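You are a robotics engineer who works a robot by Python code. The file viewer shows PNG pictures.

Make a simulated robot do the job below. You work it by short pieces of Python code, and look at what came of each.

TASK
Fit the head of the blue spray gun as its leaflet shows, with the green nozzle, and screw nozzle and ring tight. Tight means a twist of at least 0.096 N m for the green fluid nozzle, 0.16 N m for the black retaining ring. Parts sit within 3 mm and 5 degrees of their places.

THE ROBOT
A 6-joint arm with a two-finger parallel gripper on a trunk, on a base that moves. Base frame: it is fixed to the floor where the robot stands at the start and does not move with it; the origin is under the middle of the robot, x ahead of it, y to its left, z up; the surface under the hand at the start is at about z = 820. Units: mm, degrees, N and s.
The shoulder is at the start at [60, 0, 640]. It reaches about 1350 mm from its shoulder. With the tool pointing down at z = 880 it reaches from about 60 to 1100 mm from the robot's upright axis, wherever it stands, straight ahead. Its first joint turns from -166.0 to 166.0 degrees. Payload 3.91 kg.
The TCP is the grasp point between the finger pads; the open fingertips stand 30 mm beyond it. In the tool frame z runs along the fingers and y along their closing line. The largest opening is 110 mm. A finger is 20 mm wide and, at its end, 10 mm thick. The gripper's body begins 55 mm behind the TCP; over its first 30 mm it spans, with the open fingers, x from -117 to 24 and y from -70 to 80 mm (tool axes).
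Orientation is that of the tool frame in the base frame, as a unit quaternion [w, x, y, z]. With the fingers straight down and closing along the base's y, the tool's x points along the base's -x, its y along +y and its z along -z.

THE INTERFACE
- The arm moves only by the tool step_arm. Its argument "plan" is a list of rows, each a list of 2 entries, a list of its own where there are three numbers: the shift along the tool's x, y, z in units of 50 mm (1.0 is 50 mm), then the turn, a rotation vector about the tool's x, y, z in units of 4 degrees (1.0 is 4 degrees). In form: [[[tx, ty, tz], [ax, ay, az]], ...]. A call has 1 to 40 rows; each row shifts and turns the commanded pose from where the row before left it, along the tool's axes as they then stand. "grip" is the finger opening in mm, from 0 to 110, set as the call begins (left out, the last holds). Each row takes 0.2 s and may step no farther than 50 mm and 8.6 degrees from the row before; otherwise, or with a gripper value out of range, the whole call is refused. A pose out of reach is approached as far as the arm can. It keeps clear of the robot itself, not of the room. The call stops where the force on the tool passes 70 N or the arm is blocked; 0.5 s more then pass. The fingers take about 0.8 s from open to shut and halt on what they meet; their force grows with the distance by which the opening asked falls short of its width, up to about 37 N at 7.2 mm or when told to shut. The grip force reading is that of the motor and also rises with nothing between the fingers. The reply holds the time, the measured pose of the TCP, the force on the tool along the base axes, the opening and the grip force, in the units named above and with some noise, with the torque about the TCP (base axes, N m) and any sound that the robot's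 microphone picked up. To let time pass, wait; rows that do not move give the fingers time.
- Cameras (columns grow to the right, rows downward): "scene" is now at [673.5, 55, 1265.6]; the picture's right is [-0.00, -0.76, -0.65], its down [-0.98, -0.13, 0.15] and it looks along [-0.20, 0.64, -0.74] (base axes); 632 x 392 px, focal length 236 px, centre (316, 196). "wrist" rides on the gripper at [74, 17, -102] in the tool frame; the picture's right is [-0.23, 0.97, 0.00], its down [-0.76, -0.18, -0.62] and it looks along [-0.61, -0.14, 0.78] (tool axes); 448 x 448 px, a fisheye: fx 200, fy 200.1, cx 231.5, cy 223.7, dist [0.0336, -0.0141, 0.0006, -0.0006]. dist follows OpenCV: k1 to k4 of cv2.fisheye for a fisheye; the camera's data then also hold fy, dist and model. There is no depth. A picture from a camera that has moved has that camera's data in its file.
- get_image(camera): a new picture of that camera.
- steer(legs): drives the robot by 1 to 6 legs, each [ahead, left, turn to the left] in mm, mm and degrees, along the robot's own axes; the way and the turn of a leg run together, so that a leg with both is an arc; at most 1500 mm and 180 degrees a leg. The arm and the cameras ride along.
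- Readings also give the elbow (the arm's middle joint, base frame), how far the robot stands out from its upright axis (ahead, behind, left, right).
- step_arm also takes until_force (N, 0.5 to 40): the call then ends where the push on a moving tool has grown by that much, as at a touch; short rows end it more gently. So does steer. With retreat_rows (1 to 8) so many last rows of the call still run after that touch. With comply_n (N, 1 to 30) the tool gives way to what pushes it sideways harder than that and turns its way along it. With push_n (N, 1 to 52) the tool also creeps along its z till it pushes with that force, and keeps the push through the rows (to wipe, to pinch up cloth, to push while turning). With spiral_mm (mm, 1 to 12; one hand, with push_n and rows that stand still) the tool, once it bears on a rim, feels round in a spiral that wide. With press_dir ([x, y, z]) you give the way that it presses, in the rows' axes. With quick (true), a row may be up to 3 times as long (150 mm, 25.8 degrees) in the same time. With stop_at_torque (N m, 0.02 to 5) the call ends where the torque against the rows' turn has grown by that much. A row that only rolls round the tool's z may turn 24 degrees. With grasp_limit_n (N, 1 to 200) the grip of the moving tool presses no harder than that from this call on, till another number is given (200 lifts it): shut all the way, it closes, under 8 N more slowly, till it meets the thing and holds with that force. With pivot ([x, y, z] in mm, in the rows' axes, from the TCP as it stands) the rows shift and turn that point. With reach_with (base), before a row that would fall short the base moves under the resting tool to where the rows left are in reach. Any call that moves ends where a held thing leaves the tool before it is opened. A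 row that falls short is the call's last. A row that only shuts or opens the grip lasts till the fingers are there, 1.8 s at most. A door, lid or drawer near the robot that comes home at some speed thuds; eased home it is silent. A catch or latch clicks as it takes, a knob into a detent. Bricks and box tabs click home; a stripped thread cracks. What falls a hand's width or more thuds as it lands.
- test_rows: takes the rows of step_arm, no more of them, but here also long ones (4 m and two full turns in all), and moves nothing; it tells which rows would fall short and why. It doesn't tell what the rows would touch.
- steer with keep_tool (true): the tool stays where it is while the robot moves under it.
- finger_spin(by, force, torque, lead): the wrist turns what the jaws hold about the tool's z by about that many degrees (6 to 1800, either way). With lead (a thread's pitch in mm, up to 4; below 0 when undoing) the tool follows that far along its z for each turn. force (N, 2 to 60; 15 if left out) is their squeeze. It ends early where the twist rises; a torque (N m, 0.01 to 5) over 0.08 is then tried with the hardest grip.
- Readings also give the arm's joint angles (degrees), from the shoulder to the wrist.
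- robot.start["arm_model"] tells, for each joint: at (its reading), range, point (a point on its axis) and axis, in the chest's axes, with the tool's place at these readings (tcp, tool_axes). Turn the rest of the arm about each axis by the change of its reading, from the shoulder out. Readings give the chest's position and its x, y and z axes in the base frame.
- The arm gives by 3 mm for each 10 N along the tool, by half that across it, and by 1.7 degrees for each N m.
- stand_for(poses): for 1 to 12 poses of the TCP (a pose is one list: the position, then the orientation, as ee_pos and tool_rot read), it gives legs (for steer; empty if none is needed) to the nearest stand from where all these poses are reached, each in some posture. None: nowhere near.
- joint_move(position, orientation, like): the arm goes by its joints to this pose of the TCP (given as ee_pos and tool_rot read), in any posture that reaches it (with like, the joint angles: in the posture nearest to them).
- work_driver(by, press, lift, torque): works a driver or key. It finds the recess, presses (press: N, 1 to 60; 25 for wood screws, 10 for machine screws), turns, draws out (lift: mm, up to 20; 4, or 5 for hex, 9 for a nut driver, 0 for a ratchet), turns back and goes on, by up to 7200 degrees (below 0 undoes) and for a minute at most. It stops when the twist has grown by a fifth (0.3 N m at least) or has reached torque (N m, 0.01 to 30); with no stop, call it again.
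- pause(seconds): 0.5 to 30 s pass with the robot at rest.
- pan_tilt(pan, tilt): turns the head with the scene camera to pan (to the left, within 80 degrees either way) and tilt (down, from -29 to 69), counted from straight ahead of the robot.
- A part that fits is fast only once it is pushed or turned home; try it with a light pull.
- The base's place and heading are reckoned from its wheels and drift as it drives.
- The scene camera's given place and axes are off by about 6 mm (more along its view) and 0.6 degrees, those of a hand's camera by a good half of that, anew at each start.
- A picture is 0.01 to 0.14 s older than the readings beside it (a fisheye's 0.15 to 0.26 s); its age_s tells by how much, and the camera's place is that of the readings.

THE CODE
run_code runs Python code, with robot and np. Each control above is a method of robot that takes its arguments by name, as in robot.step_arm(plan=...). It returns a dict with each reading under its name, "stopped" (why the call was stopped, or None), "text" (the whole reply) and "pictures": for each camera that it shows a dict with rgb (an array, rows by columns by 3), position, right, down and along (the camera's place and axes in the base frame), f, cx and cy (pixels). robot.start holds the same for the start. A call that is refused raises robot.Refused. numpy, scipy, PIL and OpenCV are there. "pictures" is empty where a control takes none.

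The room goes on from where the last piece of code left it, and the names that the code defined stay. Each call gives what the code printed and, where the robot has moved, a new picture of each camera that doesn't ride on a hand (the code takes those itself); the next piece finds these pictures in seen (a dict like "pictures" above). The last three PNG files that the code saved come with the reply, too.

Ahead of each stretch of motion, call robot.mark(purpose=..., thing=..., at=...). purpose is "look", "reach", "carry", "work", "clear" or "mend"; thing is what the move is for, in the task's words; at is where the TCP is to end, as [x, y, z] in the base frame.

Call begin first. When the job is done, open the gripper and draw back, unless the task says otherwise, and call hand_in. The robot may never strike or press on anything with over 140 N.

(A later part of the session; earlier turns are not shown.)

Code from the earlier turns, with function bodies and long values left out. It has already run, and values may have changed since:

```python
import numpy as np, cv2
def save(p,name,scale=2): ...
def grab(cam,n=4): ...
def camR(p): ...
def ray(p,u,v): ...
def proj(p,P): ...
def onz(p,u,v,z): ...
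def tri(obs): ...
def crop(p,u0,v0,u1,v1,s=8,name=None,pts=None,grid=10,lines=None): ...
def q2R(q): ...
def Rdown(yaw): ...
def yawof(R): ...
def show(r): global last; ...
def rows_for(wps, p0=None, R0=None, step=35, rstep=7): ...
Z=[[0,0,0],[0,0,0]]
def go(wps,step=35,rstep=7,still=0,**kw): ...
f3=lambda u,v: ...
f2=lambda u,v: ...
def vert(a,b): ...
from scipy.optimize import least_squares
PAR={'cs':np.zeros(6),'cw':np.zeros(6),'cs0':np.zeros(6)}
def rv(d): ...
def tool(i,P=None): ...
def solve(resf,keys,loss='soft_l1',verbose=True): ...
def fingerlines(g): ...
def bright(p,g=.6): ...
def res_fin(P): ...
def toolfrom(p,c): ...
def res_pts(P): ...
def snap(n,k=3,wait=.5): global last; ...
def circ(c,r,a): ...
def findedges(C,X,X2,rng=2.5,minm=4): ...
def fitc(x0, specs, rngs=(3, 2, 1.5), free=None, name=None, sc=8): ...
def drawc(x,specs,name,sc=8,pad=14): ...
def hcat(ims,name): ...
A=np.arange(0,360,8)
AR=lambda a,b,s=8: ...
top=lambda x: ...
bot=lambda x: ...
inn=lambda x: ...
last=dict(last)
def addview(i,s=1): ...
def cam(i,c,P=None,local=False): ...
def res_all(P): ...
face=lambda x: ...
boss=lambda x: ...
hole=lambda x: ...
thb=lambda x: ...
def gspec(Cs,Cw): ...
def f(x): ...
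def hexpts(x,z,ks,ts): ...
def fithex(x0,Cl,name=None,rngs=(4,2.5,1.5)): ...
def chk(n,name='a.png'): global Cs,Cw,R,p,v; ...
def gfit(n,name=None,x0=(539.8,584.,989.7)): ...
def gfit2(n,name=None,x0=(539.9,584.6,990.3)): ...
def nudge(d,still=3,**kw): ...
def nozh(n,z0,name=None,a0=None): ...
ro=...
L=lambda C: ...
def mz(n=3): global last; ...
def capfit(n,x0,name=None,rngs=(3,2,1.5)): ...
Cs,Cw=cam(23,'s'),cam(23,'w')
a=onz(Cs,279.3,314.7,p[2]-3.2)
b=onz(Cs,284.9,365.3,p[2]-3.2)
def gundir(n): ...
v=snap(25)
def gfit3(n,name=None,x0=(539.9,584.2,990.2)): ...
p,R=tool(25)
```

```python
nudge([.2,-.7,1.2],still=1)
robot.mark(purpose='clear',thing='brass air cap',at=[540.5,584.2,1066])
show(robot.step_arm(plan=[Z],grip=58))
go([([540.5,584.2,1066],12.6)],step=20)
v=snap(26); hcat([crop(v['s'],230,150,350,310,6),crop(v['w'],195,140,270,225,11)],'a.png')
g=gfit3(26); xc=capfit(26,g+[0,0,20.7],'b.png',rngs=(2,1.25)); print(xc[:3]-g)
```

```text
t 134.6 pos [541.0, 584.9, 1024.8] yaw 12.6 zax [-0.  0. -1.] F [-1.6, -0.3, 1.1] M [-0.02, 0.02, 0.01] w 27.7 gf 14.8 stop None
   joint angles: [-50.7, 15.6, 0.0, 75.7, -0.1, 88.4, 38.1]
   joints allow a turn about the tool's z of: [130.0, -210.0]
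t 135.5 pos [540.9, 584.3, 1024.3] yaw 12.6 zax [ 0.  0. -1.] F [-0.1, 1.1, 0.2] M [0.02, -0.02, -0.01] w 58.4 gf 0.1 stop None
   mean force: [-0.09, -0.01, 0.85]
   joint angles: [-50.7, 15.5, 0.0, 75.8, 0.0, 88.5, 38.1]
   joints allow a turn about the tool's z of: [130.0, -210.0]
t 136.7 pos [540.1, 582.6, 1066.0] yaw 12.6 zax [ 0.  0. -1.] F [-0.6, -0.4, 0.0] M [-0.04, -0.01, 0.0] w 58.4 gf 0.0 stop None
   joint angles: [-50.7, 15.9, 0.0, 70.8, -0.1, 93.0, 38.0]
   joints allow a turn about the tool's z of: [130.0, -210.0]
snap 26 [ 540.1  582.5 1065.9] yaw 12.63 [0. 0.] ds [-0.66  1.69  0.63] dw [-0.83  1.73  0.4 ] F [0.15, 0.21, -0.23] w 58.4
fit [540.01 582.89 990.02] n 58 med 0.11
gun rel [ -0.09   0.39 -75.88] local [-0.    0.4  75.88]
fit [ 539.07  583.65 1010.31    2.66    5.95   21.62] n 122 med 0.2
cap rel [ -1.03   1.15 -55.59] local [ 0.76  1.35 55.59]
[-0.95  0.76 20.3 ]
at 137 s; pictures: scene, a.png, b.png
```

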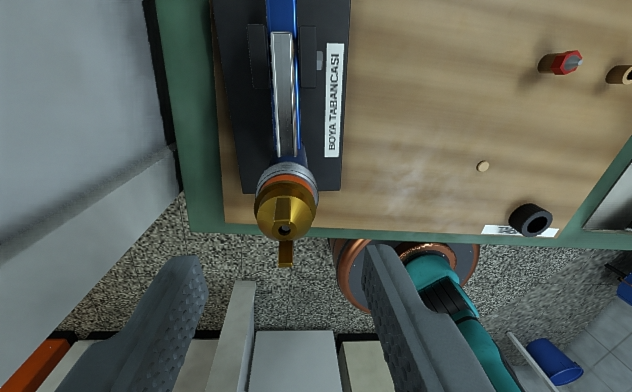

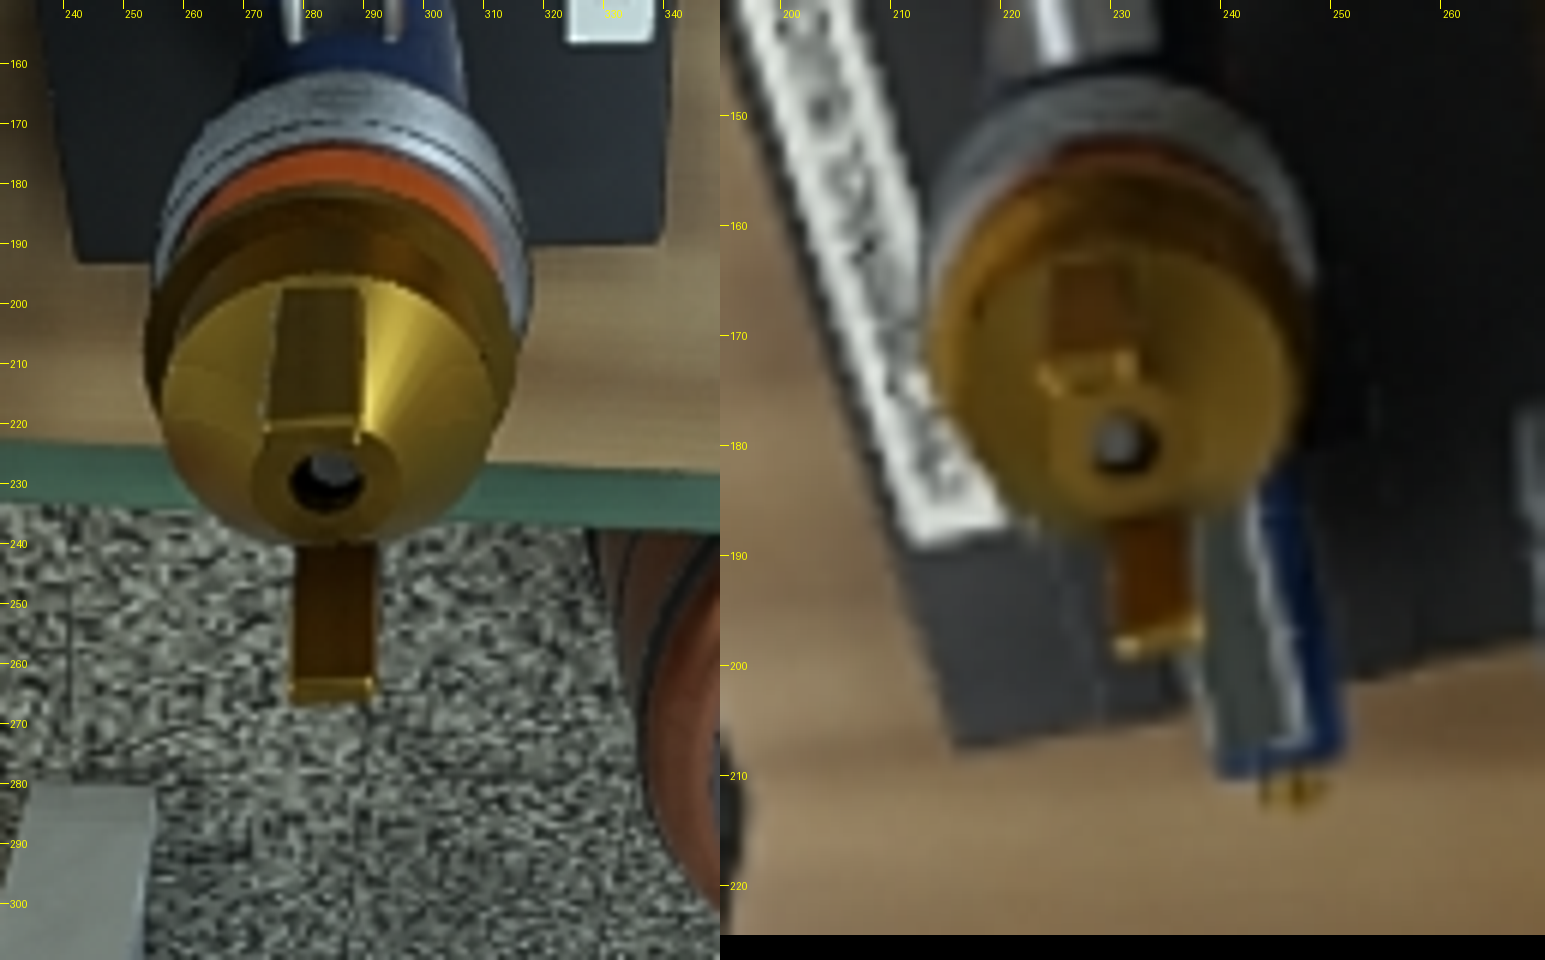

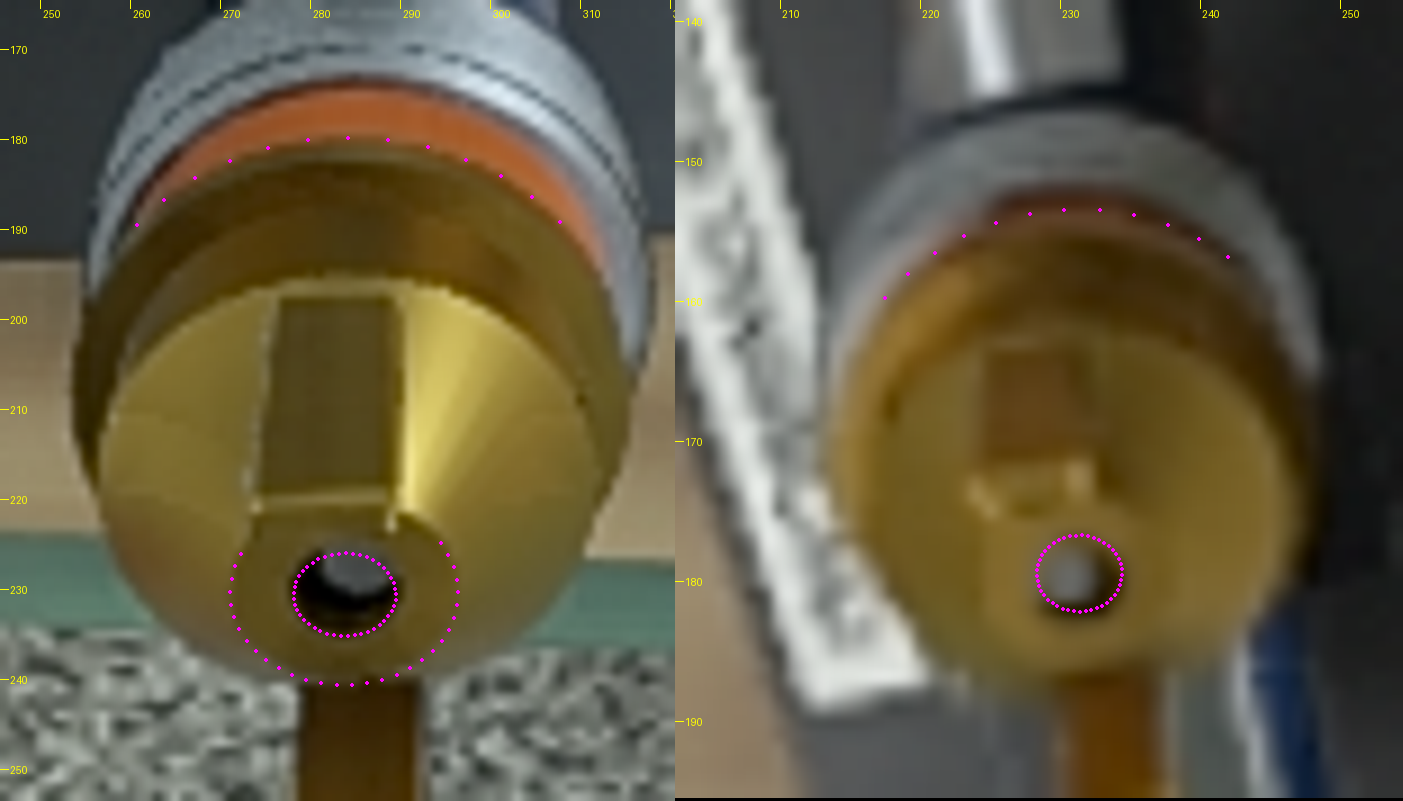

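```python
robot.mark(purpose='reach',thing='black retaining ring',at=[491.7,221.5,866])
go([([534,535,1068],12.6),([520,430,1040],12.6),([497,260,960],12.6),([491.7,221.5,925],12.6),([491.7,221.5,905],12.6)],step=32)
v=snap(27)
def ringfit(n,x0,name=None,rngs=(3,2,1.5),full=False,free=None):
    Cs,Cw=cam(n,'s'),cam(n,'w'); p,R=tool(n); y=yawof(R)
    ri=lambda x:(x[:3],x[3]); ro_=lambda x:(x[:3],x[4]); rb=lambda x:([x[0],x[1],x[2]-x[5]],x[6])
    x=fitc(list(x0[:3])+[14.2,22.,21.8,22.4] if len(x0)==3 else x0,[(Cs,ri,A),(Cw,ri,A),(Cs,ro_,y+AR(120,240)),(Cw,ro_,y+AR(-60,60)),(Cs,rb,y+AR(-55,55)),(Cw,rb,y+AR(125,225))],name=name,rngs=rngs,free=free); print('ring rel',x[:3]-p,'local',R.T@(x[:3]-p)); return x
xr=ringfit(27,ro,'a.png')
```

```text
t 140.7 pos [490.8, 224.4, 906.7] yaw 12.6 zax [-0.  0. -1.] F [-0.3, -0.4, -0.2] M [-0.02, -0.02, -0.01] w 58.4 gf 0.1 stop None
   joint angles: [-27.5, -9.5, 0.0, 116.9, 0.0, 72.5, 14.8]
   joints allow a turn about the tool's z of: [150.0, -180.0]
snap 27 [490.8 224.4 906.6] yaw 12.63 [0. 0.] ds [-0.06 -0.1  -0.27] dw [ 0.49 -0.38  0.29] F [-0.01, 0.03, 0.29] w 58.4
fit [492.33 222.65 855.52  14.29  21.44  22.97  22.06] n 148 med 0.15
ring rel [  1.53  -1.75 -51.08] local [-1.11 -2.05 51.08]
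at 141 s; pictures: scene, a.png
```

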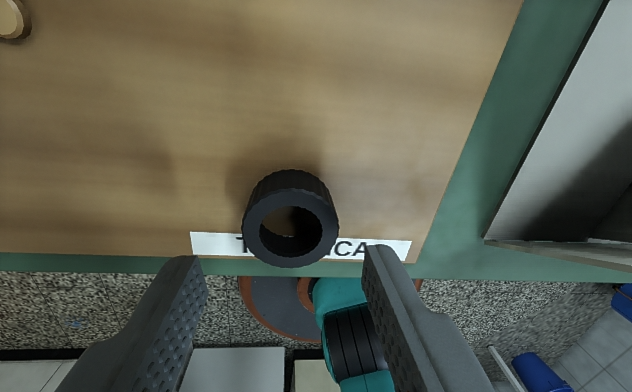

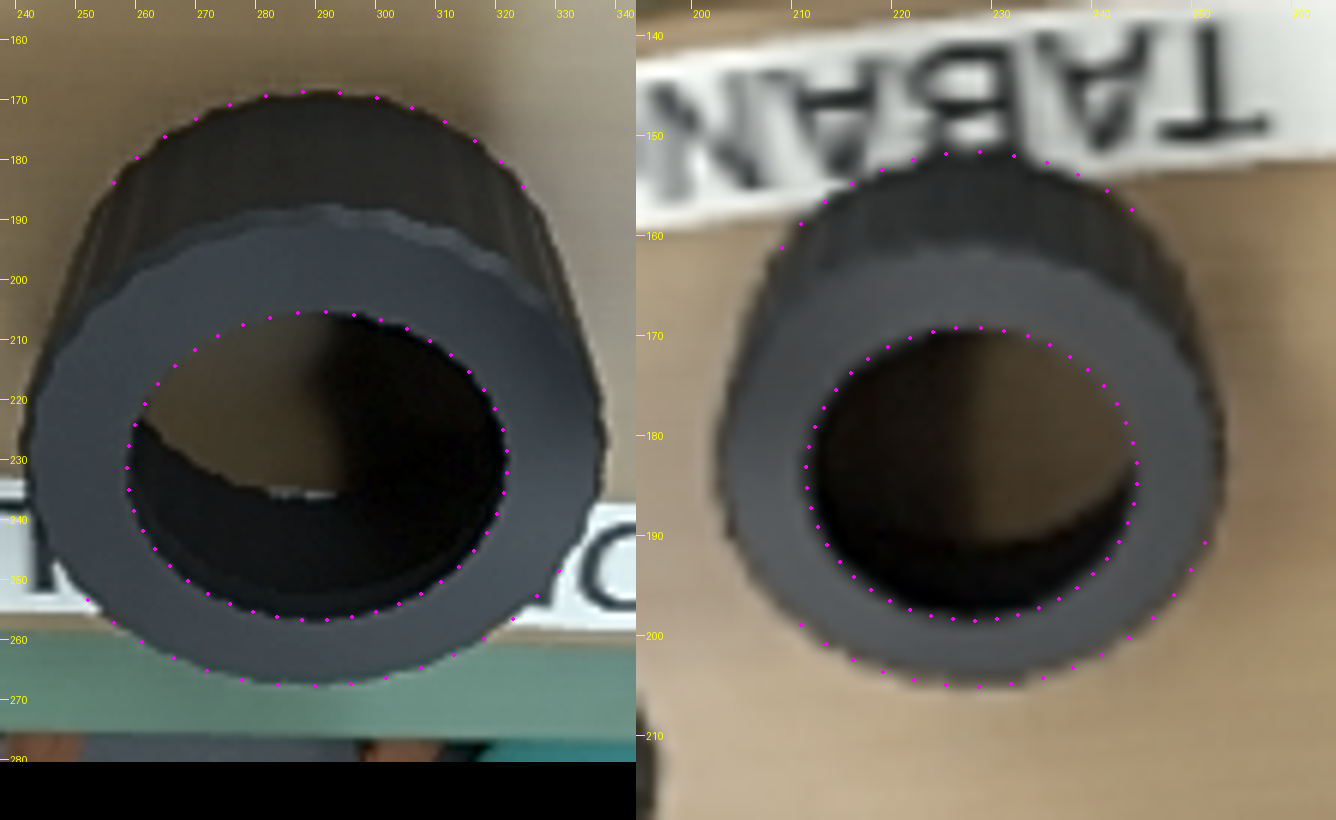

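```python
go([([492.3,222.6,892],12.6),([492.3,222.6,869],12.6)],step=13)
v=snap(28); xr=ringfit(28,xr,'a.png',rngs=(4,3,2,1.5))
```

```text
t 142.3 pos [490.7, 221.0, 868.4] yaw 12.6 zax [ 0.  0. -1.] F [-0.3, 0.5, 0.4] M [-0.02, 0.01, -0.02] w 58.4 gf 0.0 stop None
   joint angles: [-27.1, -8.7, 0.0, 120.2, 0.0, 68.3, 14.5]
   joints allow a turn about the tool's z of: [150.0, -180.0]
snap 28 [490.6 221.  868.5] yaw 12.63 [0. 0.] ds [0.04 0.21 0.43] dw [-0.08 -0.05  1.31] F [0.06, -0.13, -0.01] w 58.4
fit [492.36 222.45 854.71  14.32  21.41  22.64  22.15] n 143 med 0.13
ring rel [  1.76   1.45 -13.79] local [-2.03  1.04 13.79]
at 143 s; pictures: scene, a.png
```

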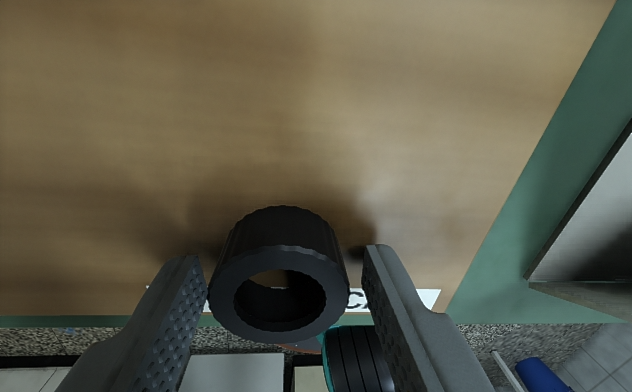

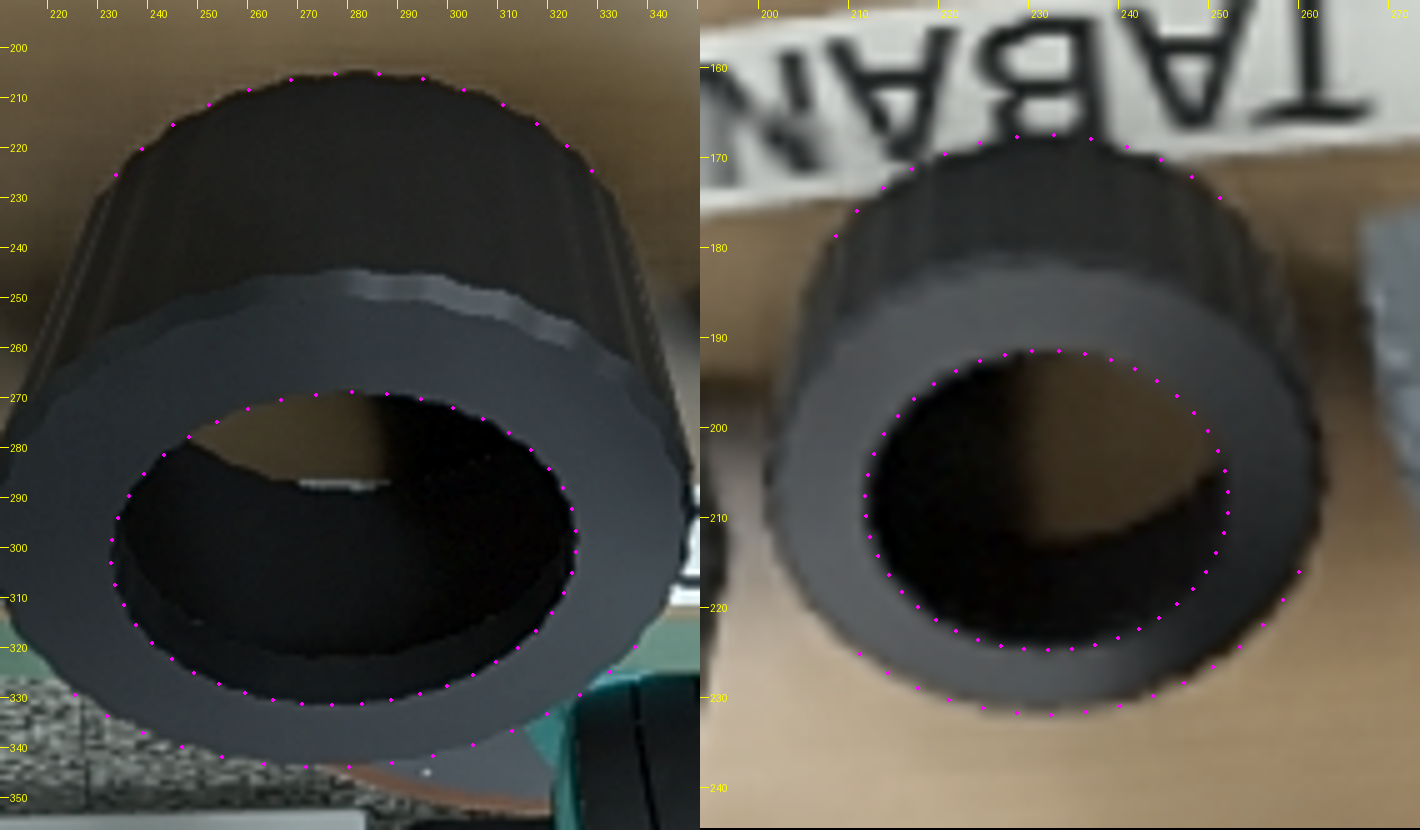

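```python
nudge([1.8,1.4,0],still=1)
v=snap(29,wait=0); xr=ringfit(29,xr,rngs=(4,3,2,1.5)); p,R=tool(29); l=R.T@(xr[:3]-p)
if abs(l[0])<0.9:
    show(robot.step_arm(plan=[Z],grip=0,grasp_limit_n=20))
    v=snap(30); p,R=tool(30); xr=ringfit(30,np.r_[p+R@[l[0],0,l[2]],xr[3:]],'a.png',rngs=(4,3,2,1.5))
```

```text
t 143.4 pos [493.8, 222.7, 868.6] yaw 12.6 zax [ 0.  0. -1.] F [-1.0, 0.1, 0.4] M [-0.04, -0.01, -0.01] w 58.4 gf 0.0 stop None
   joint angles: [-27.2, -8.4, 0.0, 120.0, 0.0, 68.3, 14.6]
   joints allow a turn about the tool's z of: [150.0, -180.0]
snap 29 [493.8 222.7 868.6] yaw 12.63 [0. 0.] ds [-0.56  0.4   0.24] dw [-0.65  0.94  1.66] F None w 58.4
fit [493.64 222.39 855.43  14.16  21.08  22.65  21.81] n 139 med 0.27
ring rel [ -0.16  -0.31 -13.17] local [ 0.22 -0.27 13.17]
t 144.4 pos [493.7, 222.3, 868.5] yaw 12.6 zax [-0. -0. -1.] F [0.4, 0.4, -0.3] M [-0.02, 0.0, 0.01] w 44.1 gf 17.9 stop None
   mean force: [-0.28, -0.11, -0.05]
   joint angles: [-27.2, -8.4, 0.0, 120.0, 0.0, 68.4, 14.5]
   joints allow a turn about the tool's z of: [150.0, -180.0]
snap 30 [493.7 222.3 868.5] yaw 12.63 [-3.76 -2.43] ds [-0.51  0.36  0.24] dw [-0.62  0.95  1.63] F [0.0, -0.04, 0.87] w 43.9
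fit [492.81 222.21 854.92  14.34  21.37  22.26  22.34] n 149 med 0.16
ring rel [ -0.89  -0.09 -13.58] local [ 0.83  0.13 13.58]
at 145 s; pictures: scene, a.png
```

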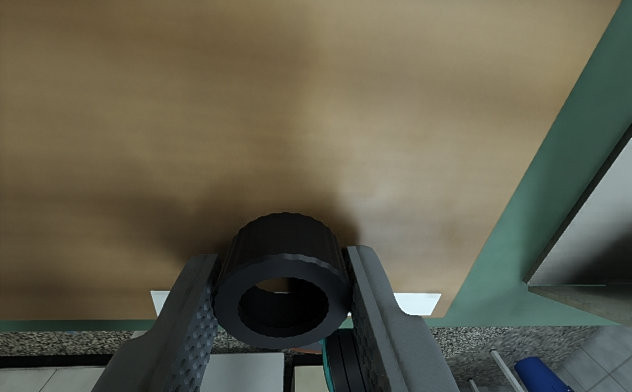

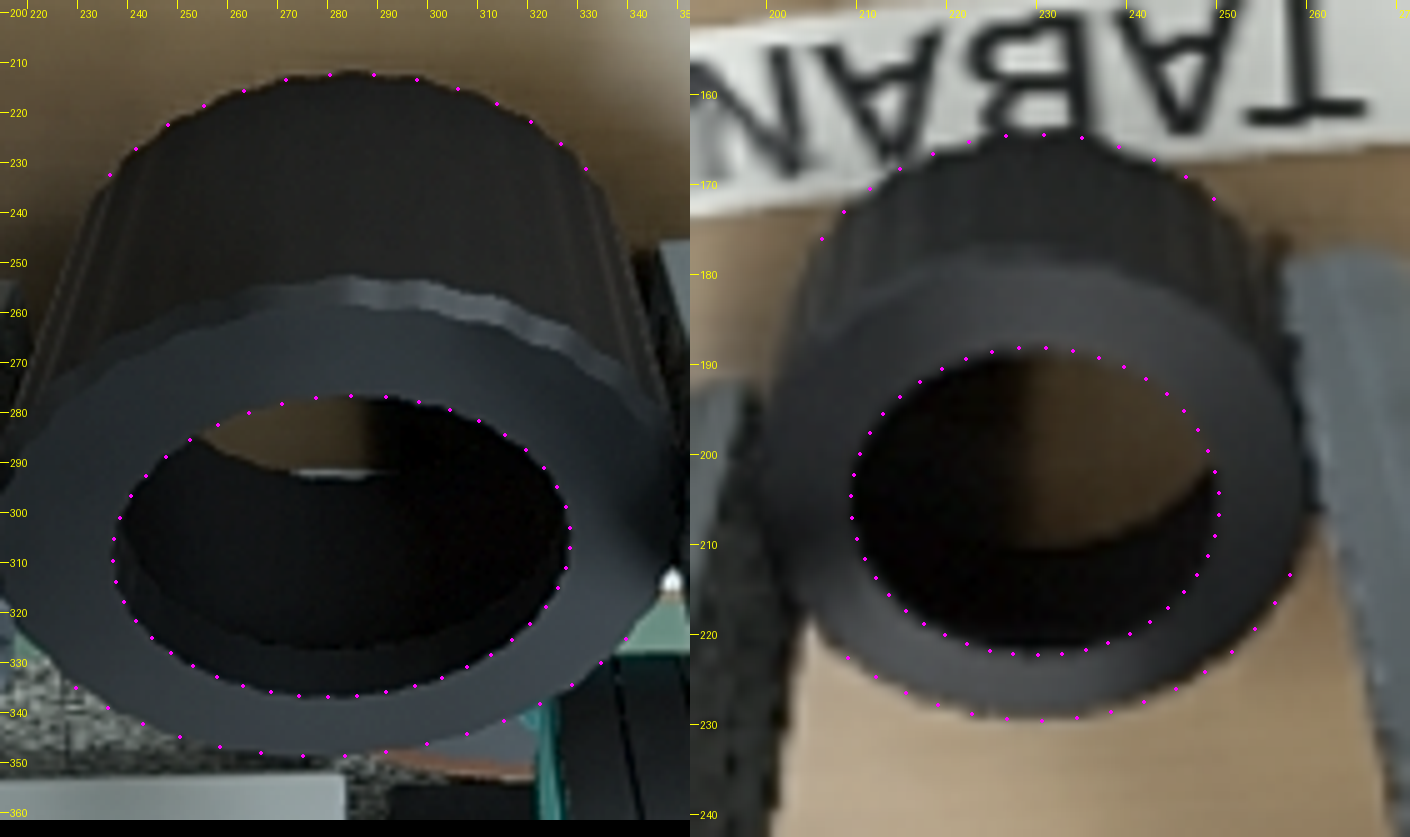

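```python
robot.mark(purpose='carry',thing='black retaining ring',at=[540,585,1016])
go([([493.7,224,900],13),([500,280,985],30),([517,420,1065],52),([535,540,1088],73),([539.9,585.2,1076],80)],step=32)
v=snap(31); Cs,Cw=cam(31,'s'),cam(31,'w'); p,R=tool(31)
hcat([crop(bright(v['s'],.8),200,130,370,360,4),crop(bright(v['w'],.8),190,130,270,235,9)],'a.png')
g=gfit3(31,'b.png'); xr=ringfit(31,np.r_[p+R@[.83,.13,13.6],xr[3:]],rngs=(2,1.5))
```

```text
t 148.7 pos [539.4, 583.2, 1075.8] yaw 79.6 zax [ 0. -0. -1.] F [1.0, 0.1, -0.5] M [-0.02, 0.02, -0.01] w 43.9 gf 17.5 stop None
   joint angles: [-50.7, 16.0, 0.0, 69.6, -0.1, 94.0, -28.9]
   joints allow a turn about the tool's z of: [200.0, -140.0]
snap 31 [ 539.2  583.5 1076.1] yaw 79.61 [ 2.82 -0.26] ds [-0.89  1.23  0.39] dw [-2.13  0.41  0.47] F [-0.7, -0.24, 0.17] w 43.9
fit [539.77 582.61 989.89] n 55 med 0.11
gun rel [  0.57  -0.89 -86.21] local [ 0.79 -0.47 86.21]
fit [ 538.8   582.79 1062.45   14.33   21.33   22.85   22.06] n 145 med 0.25
ring rel [ -0.4   -0.71 -13.65] local [ 0.77  0.3  13.64]
at 149 s; pictures: scene, a.png, b.png
```

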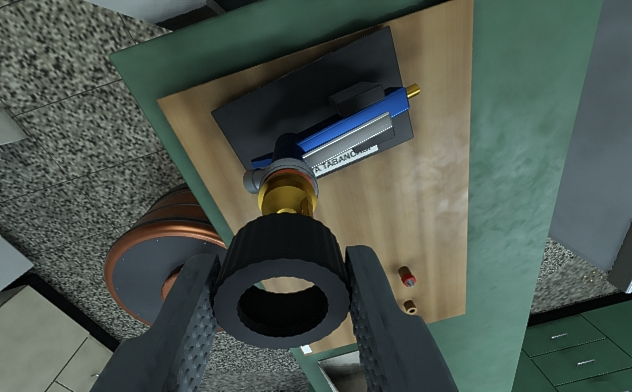

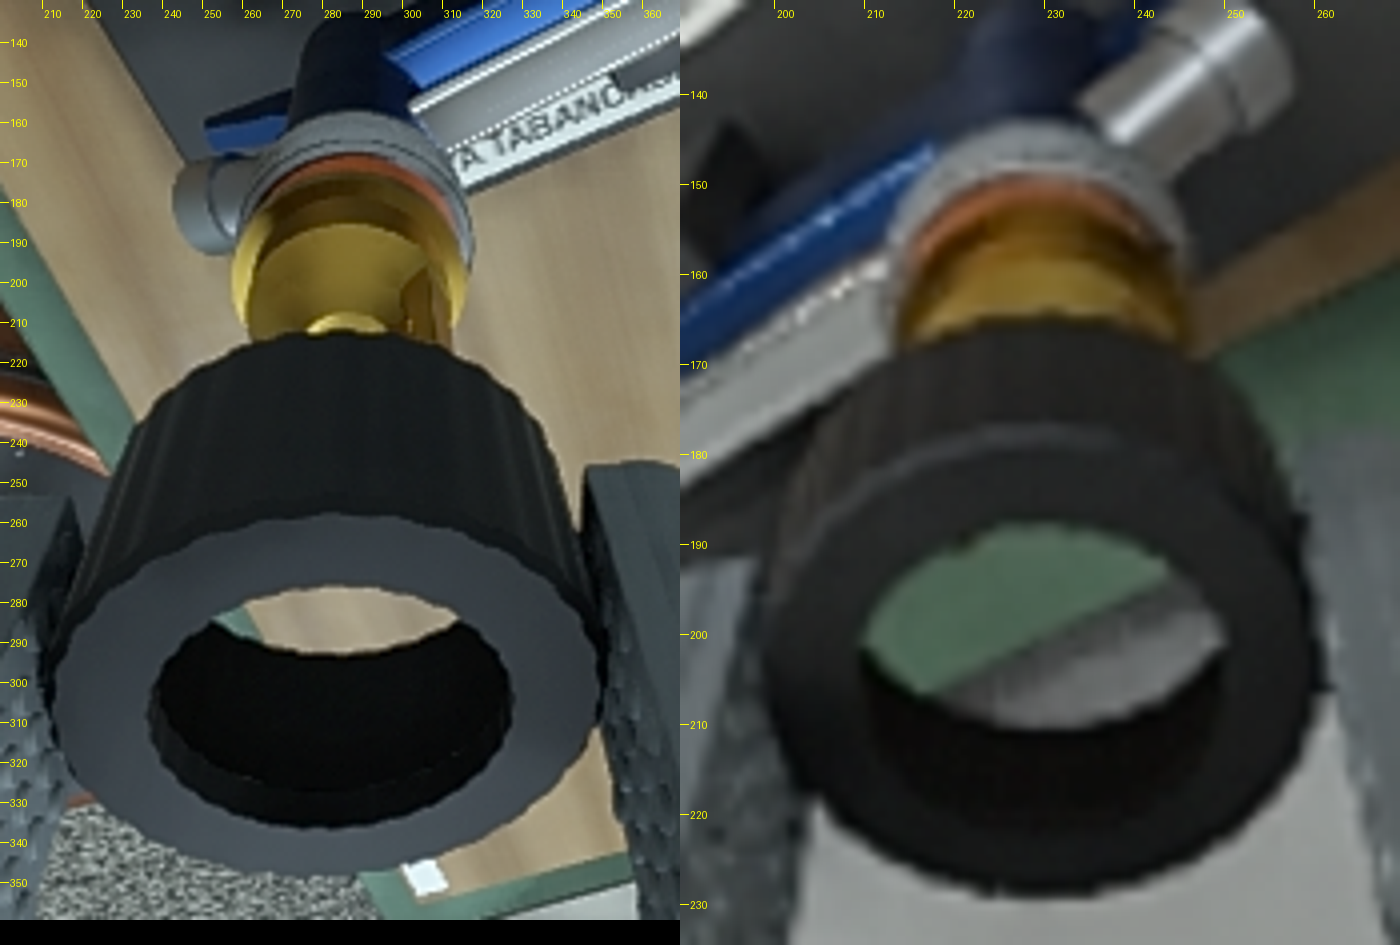

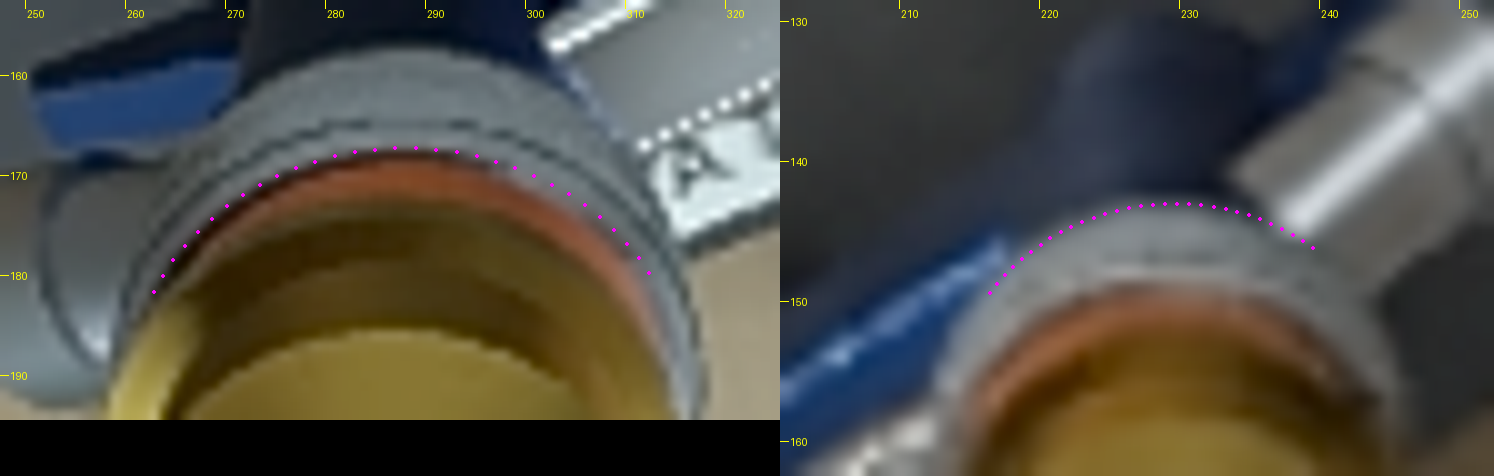

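```python
def rel(ds,step,**kw):
    # translation only, keeps the commanded orientation
    R=q2R(last['tool_rot']); p0=np.array(last['ee_pos'])
    return show(robot.step_arm(plan=rows_for([(np.array(d,float),R) for d in ds],step=step),**kw))
rel([[539.5,583.9,1062],[539.5,583.9,1043]],8,until_force=3)
v=snap(32); g=gfit3(32,'b.png',x0=(539.8,583.2,990.1)); p,R=tool(32); print('ring-gun',(p+R@[.8,.2,15]-g)[:2])
hcat([crop(bright(v['s'],.8),200,150,370,360,4),crop(bright(v['w'],.8),190,140,270,235,9)],'a.png')
```

```text
t 151.2 pos [541.1, 584.1, 1043.1] yaw 79.4 zax [ 0. -0. -1.] F [0.0, 0.5, 0.4] M [0.0, 0.0, -0.02] w 43.9 gf 17.8 stop None
   joint angles: [-50.7, 15.7, 0.0, 73.6, -0.1, 90.4, -28.9]
   joints allow a turn about the tool's z of: [200.0, -140.0]
snap 32 [ 541.1  584.1 1043.1] yaw 79.45 [ 2.82 -0.26] ds [-1.2   0.44  0.39] dw [-2.72  0.69  0.63] F [0.06, 0.15, 0.23] w 43.9
fit [540.15 583.49 989.99] n 58 med 0.13
gun rel [ -0.95  -0.61 -53.11] local [ 0.79  0.97 53.11]
ring-gun [ 0.64 -0.14]
at 152 s; pictures: scene, b.png, a.png
```

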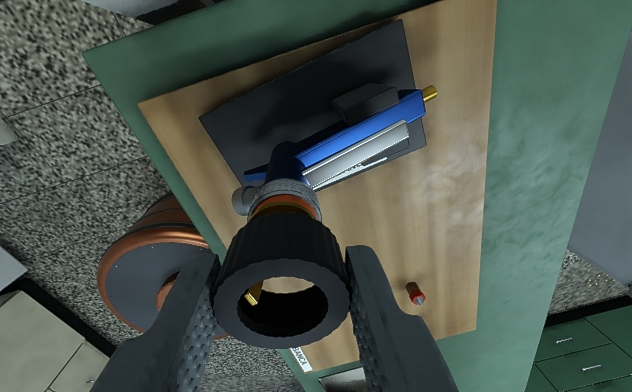

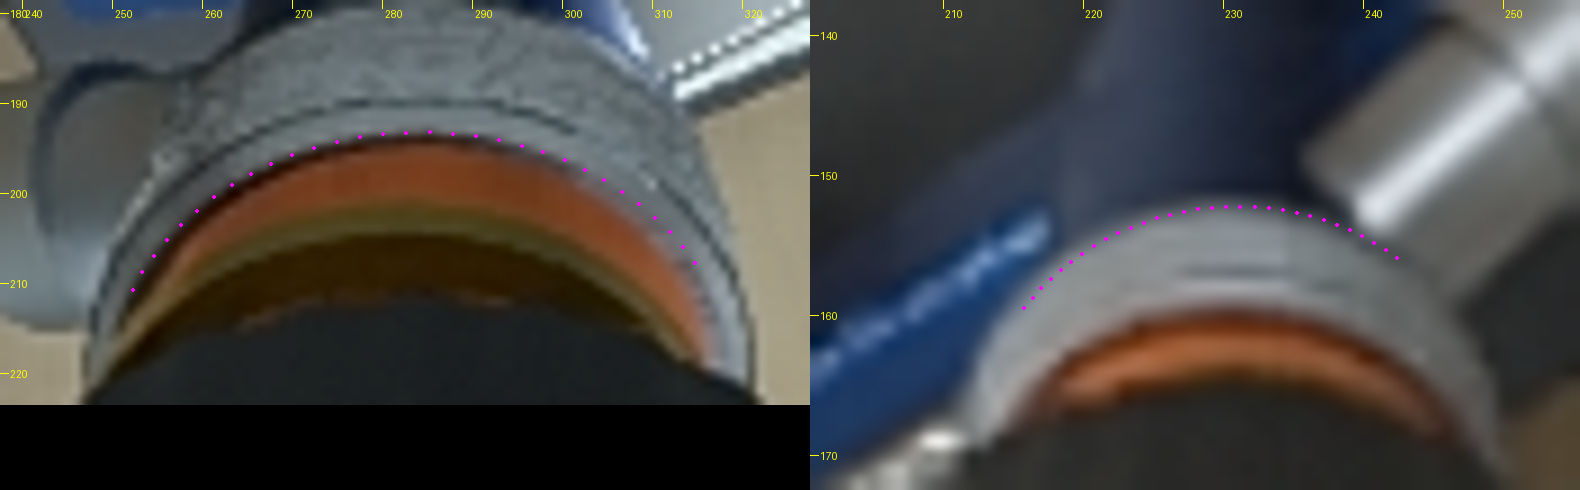

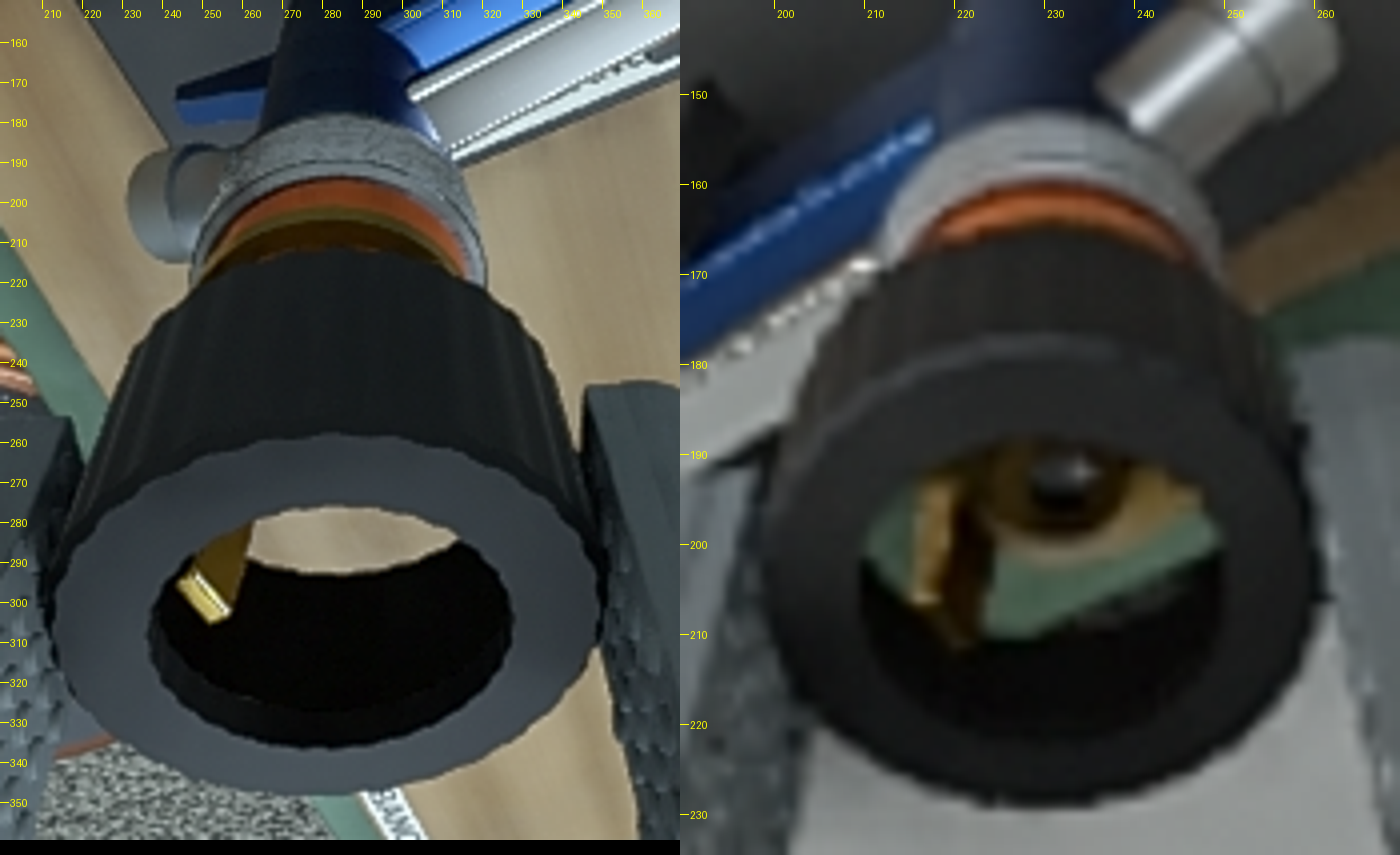

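```python
rel([[539.8,584.8,1042],[539.8,584.8,1022.5]],2.2,until_force=3)
def gfit4(n,name=None,x0=(539.9,583.8,990.1)):
    Cs,Cw=cam(n,'s'),cam(n,'w'); p,R=tool(n); y=yawof(R)
    tb=lambda x:(x[:3]-[0,0,24.2],17.9)
    x=fitc(x0,[(Cs,tb,y+AR(-50,50,3)),(Cw,tb,y+AR(130,220,3))],name=name,rngs=(2.5,1.5,1)); print('gun rel',x[:3]-p,'local',R.T@(x[:3]-p)); return x
v=snap(33); gfit4(32); g=gfit4(33,'b.png'); p,R=tool(33); print('ring-gun',(p+R@[.8,.2,15]-g)[:2])
hcat([crop(bright(v['s'],.8),200,150,370,380,4),crop(bright(v['w'],.8),190,140,270,240,9)],'a.png')
```

```text
t 154.4 pos [539.7, 586.6, 1023.1] yaw 80.0 zax [ 0.  0. -1.] F [0.1, 0.3, -0.4] M [-0.01, 0.0, 0.02] w 43.9 gf 18.2 stop None
   joint angles: [-50.8, 15.5, 0.0, 75.8, -0.1, 88.3, -29.3]
   joints allow a turn about the tool's z of: [200.0, -140.0]
snap 33 [ 539.6  586.6 1023.1] yaw 80.02 [3.06 2.57] ds [-0.8  -0.95  0.33] dw [-1.81 -0.87  0.08] F [-0.01, 0.31, -0.23] w 43.9
fit [540.64 583.26 990.31] n 55 med 0.19
gun rel [ -0.46  -0.84 -52.79] local [ 0.92  0.44 52.79]
fit [539.75 584.79 990.91] n 60 med 0.16
gun rel [  0.15  -1.81 -32.19] local [ 1.86 -0.38 32.18]
ring-gun [-0.44  1.1 ]
at 155 s; pictures: scene, b.png, a.png
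```

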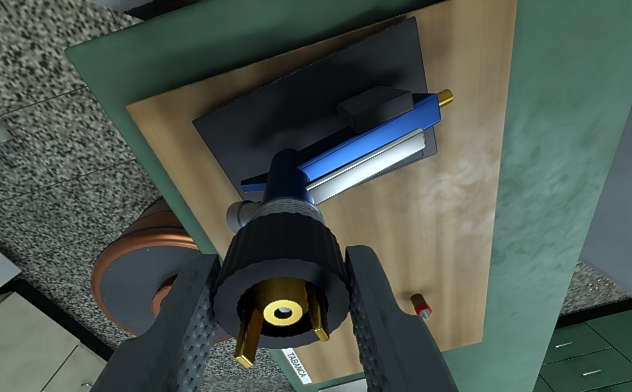

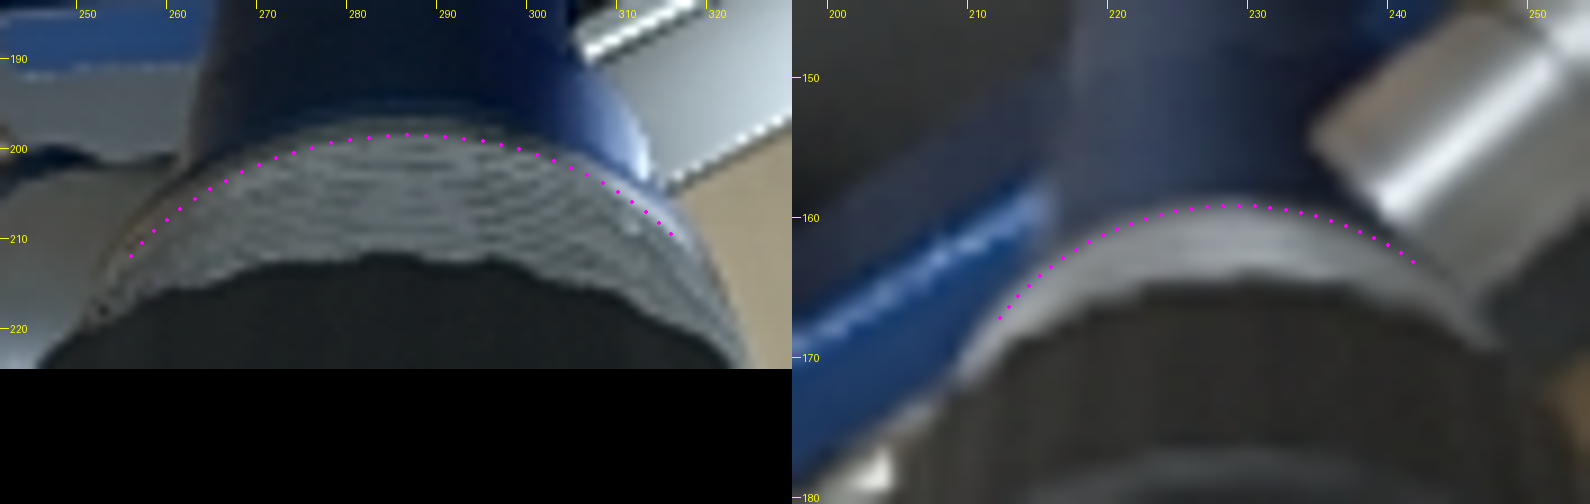

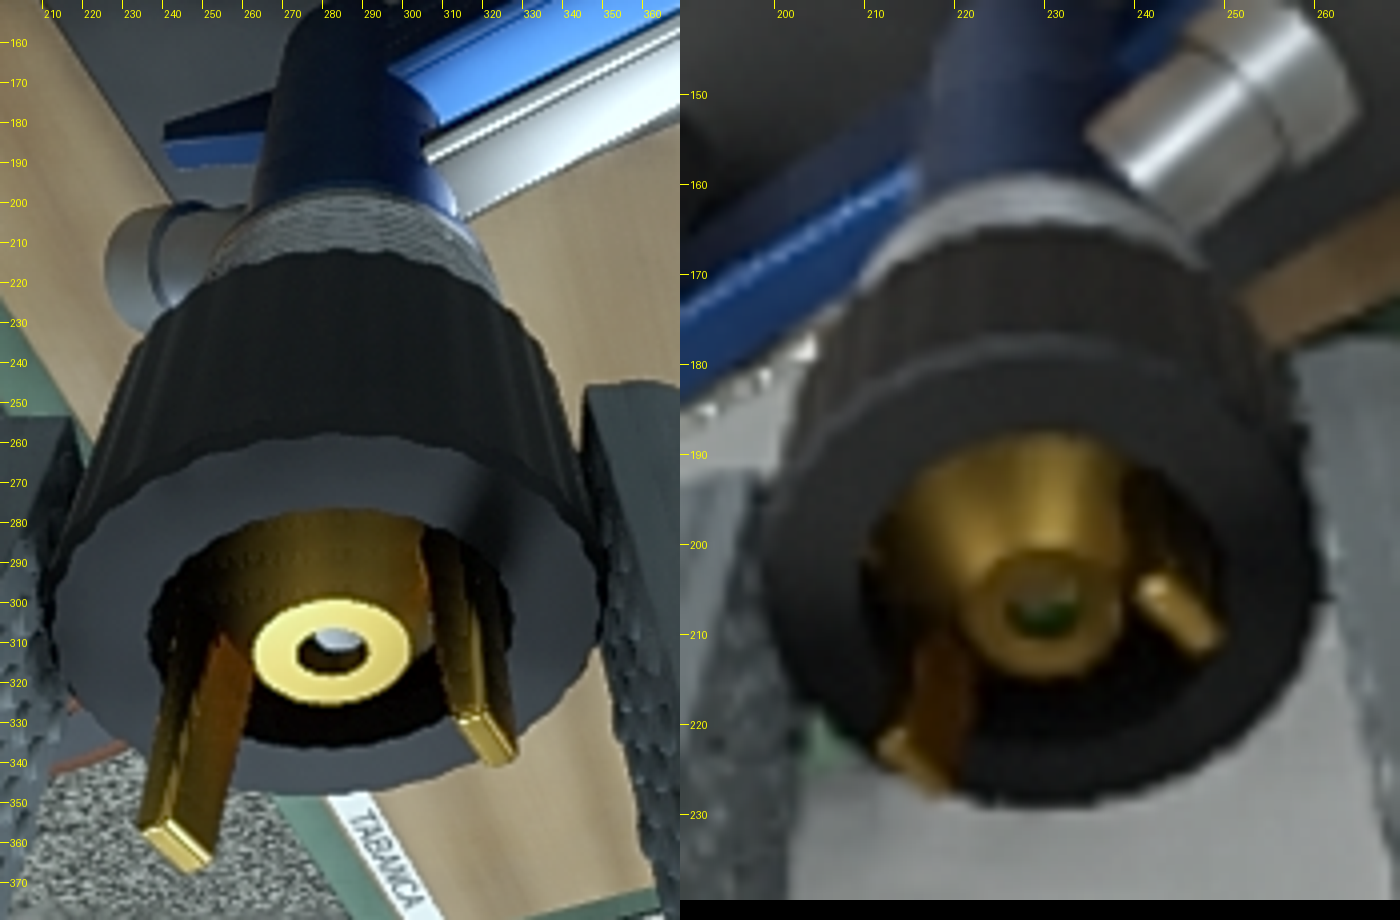

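```python
def horns(n,u1,u2,z=1021.6):
    Cs=cam(n,'s'); a=onz(Cs,*u1,z); b=onz(Cs,*u2,z); d=a-b; print('horn dir %.1f'%(np.degrees(np.arctan2(d[1],d[0]))%180),'len %.1f'%np.linalg.norm(d),'mid',(a+b)/2)
horns(33,(243.3,360.5),(320.5,333))
rel([[539.9,585.8,1021.5],[539.9,585.8,1011.5]],1.4,until_force=4)
v=snap(34); g=gfit4(34); p,R=tool(34); print('ring-gun',(p+R@[.8,.2,15]-g)[:2])
hcat([crop(bright(v['s'],.8),200,170,370,392,4),crop(bright(v['w'],.8),190,145,270,245,9)],'a.png')
```

```text
horn dir 13.3 len 23.2 mid [ 539.19  586.77 1021.6 ]
t 156.8 pos [540.3, 585.8, 1016.6] yaw 80.0 zax [ 0.  0. -1.] F [-1.2, -1.3, -2.0] M [-0.01, -0.03, 0.0] w 43.9 gf 17.5 stop stopped in row 7: the force on the tool changed by as much as was asked; the commanded pose now lies on the row's line, as far along as the tool got
   joint angles: [-50.7, 15.5, 0.0, 76.5, 0.0, 87.7, -29.4]
   joints allow a turn about the tool's z of: [200.0, -140.0]
   stopped in row 7: the force on the tool changed by as much as was asked; the commanded pose now lies on the row's line, as far along as the tool got
snap 34 [ 540.1  584.  1018.1] yaw 80.02 [3.06 2.57] ds [-0.42  0.95  0.63] dw [-2.3   0.83  1.6 ] F [-0.04, 0.19, 0.17] w 43.9
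fit [539.75 584.43 991.68] n 59 med 0.18
gun rel [ -0.35   0.43 -26.42] local [-0.28  0.48 26.42]
ring-gun [ 0.06 -1.14]
at 157 s; pictures: scene, a.png
```

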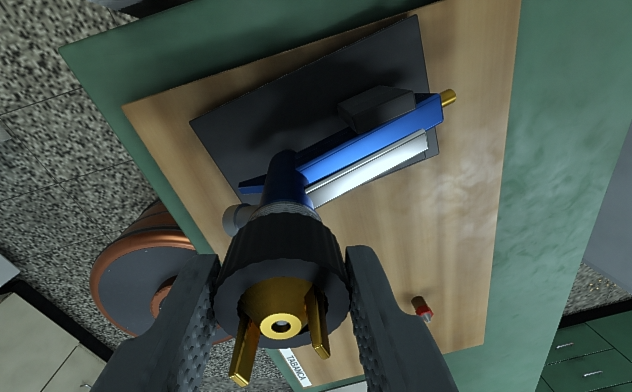

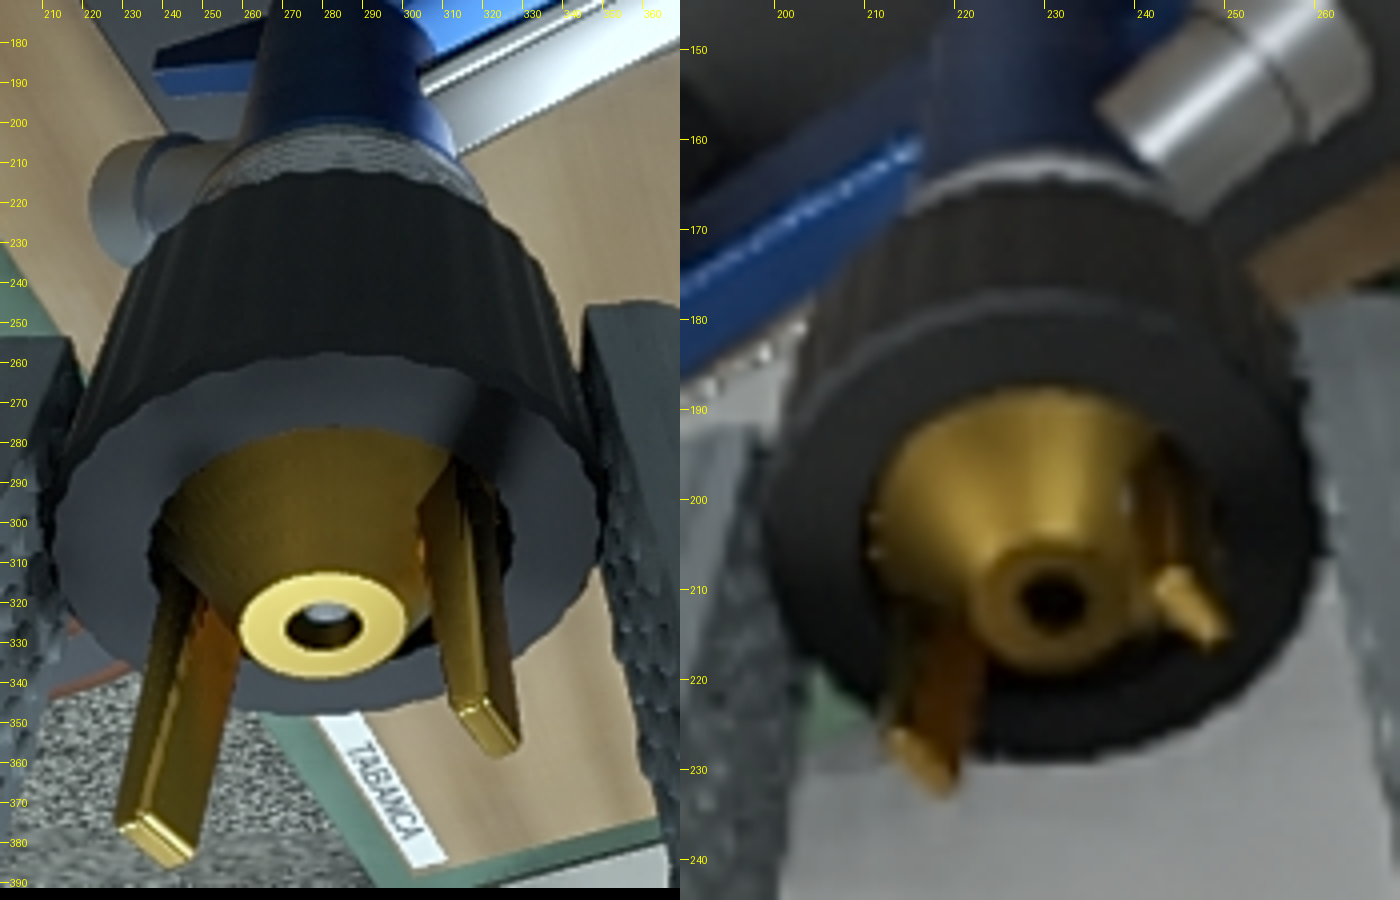

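```python
horns(34,(238.5,379),(321.5,351))
robot.mark(purpose='work',thing='black retaining ring',at=[540,585,1010])
nudge([0,.5,0],still=6,push_n=4)
v=snap(35,wait=0); g=gfit4(35,x0=(539.8,584.4,991)); p,R=tool(35); print('ring-gun',(p+R@[.8,.2,15]-g)[:2])
hcat([crop(bright(v['s'],.8),200,170,370,392,4),crop(bright(v['w'],.8),190,145,270,245,9)],'a.png')
```

```text
horn dir 12.5 len 22.9 mid [ 539.65  585.23 1021.6 ]
t 158.9 pos [540.0, 585.3, 1016.6] yaw 80.0 zax [ 0.  0. -1.] F [-1.3, -0.1, 3.5] M [-0.08, 0.02, -0.01] w 43.9 gf 17.9 stop None
   mean force: [-0.12, 0.19, 3.36]
   joint angles: [-50.7, 15.6, 0.0, 76.5, 0.0, 87.7, -29.4]
   joints allow a turn about the tool's z of: [200.0, -140.0]
snap 35 [ 540.   585.3 1016.6] yaw 80.02 [0. 0.] ds [-0.35 -0.18  0.4 ] dw [-1.03 -0.2  -0.39] F [-0.12, 0.19, 3.36] w 43.9
fit [540.19 584.63 991.93] n 54 med 0.33
gun rel [  0.19  -0.67 -24.67] local [ 0.63 -0.31 24.67]
ring-gun [-0.53 -0.08]
at 159 s; pictures: scene, a.png
```

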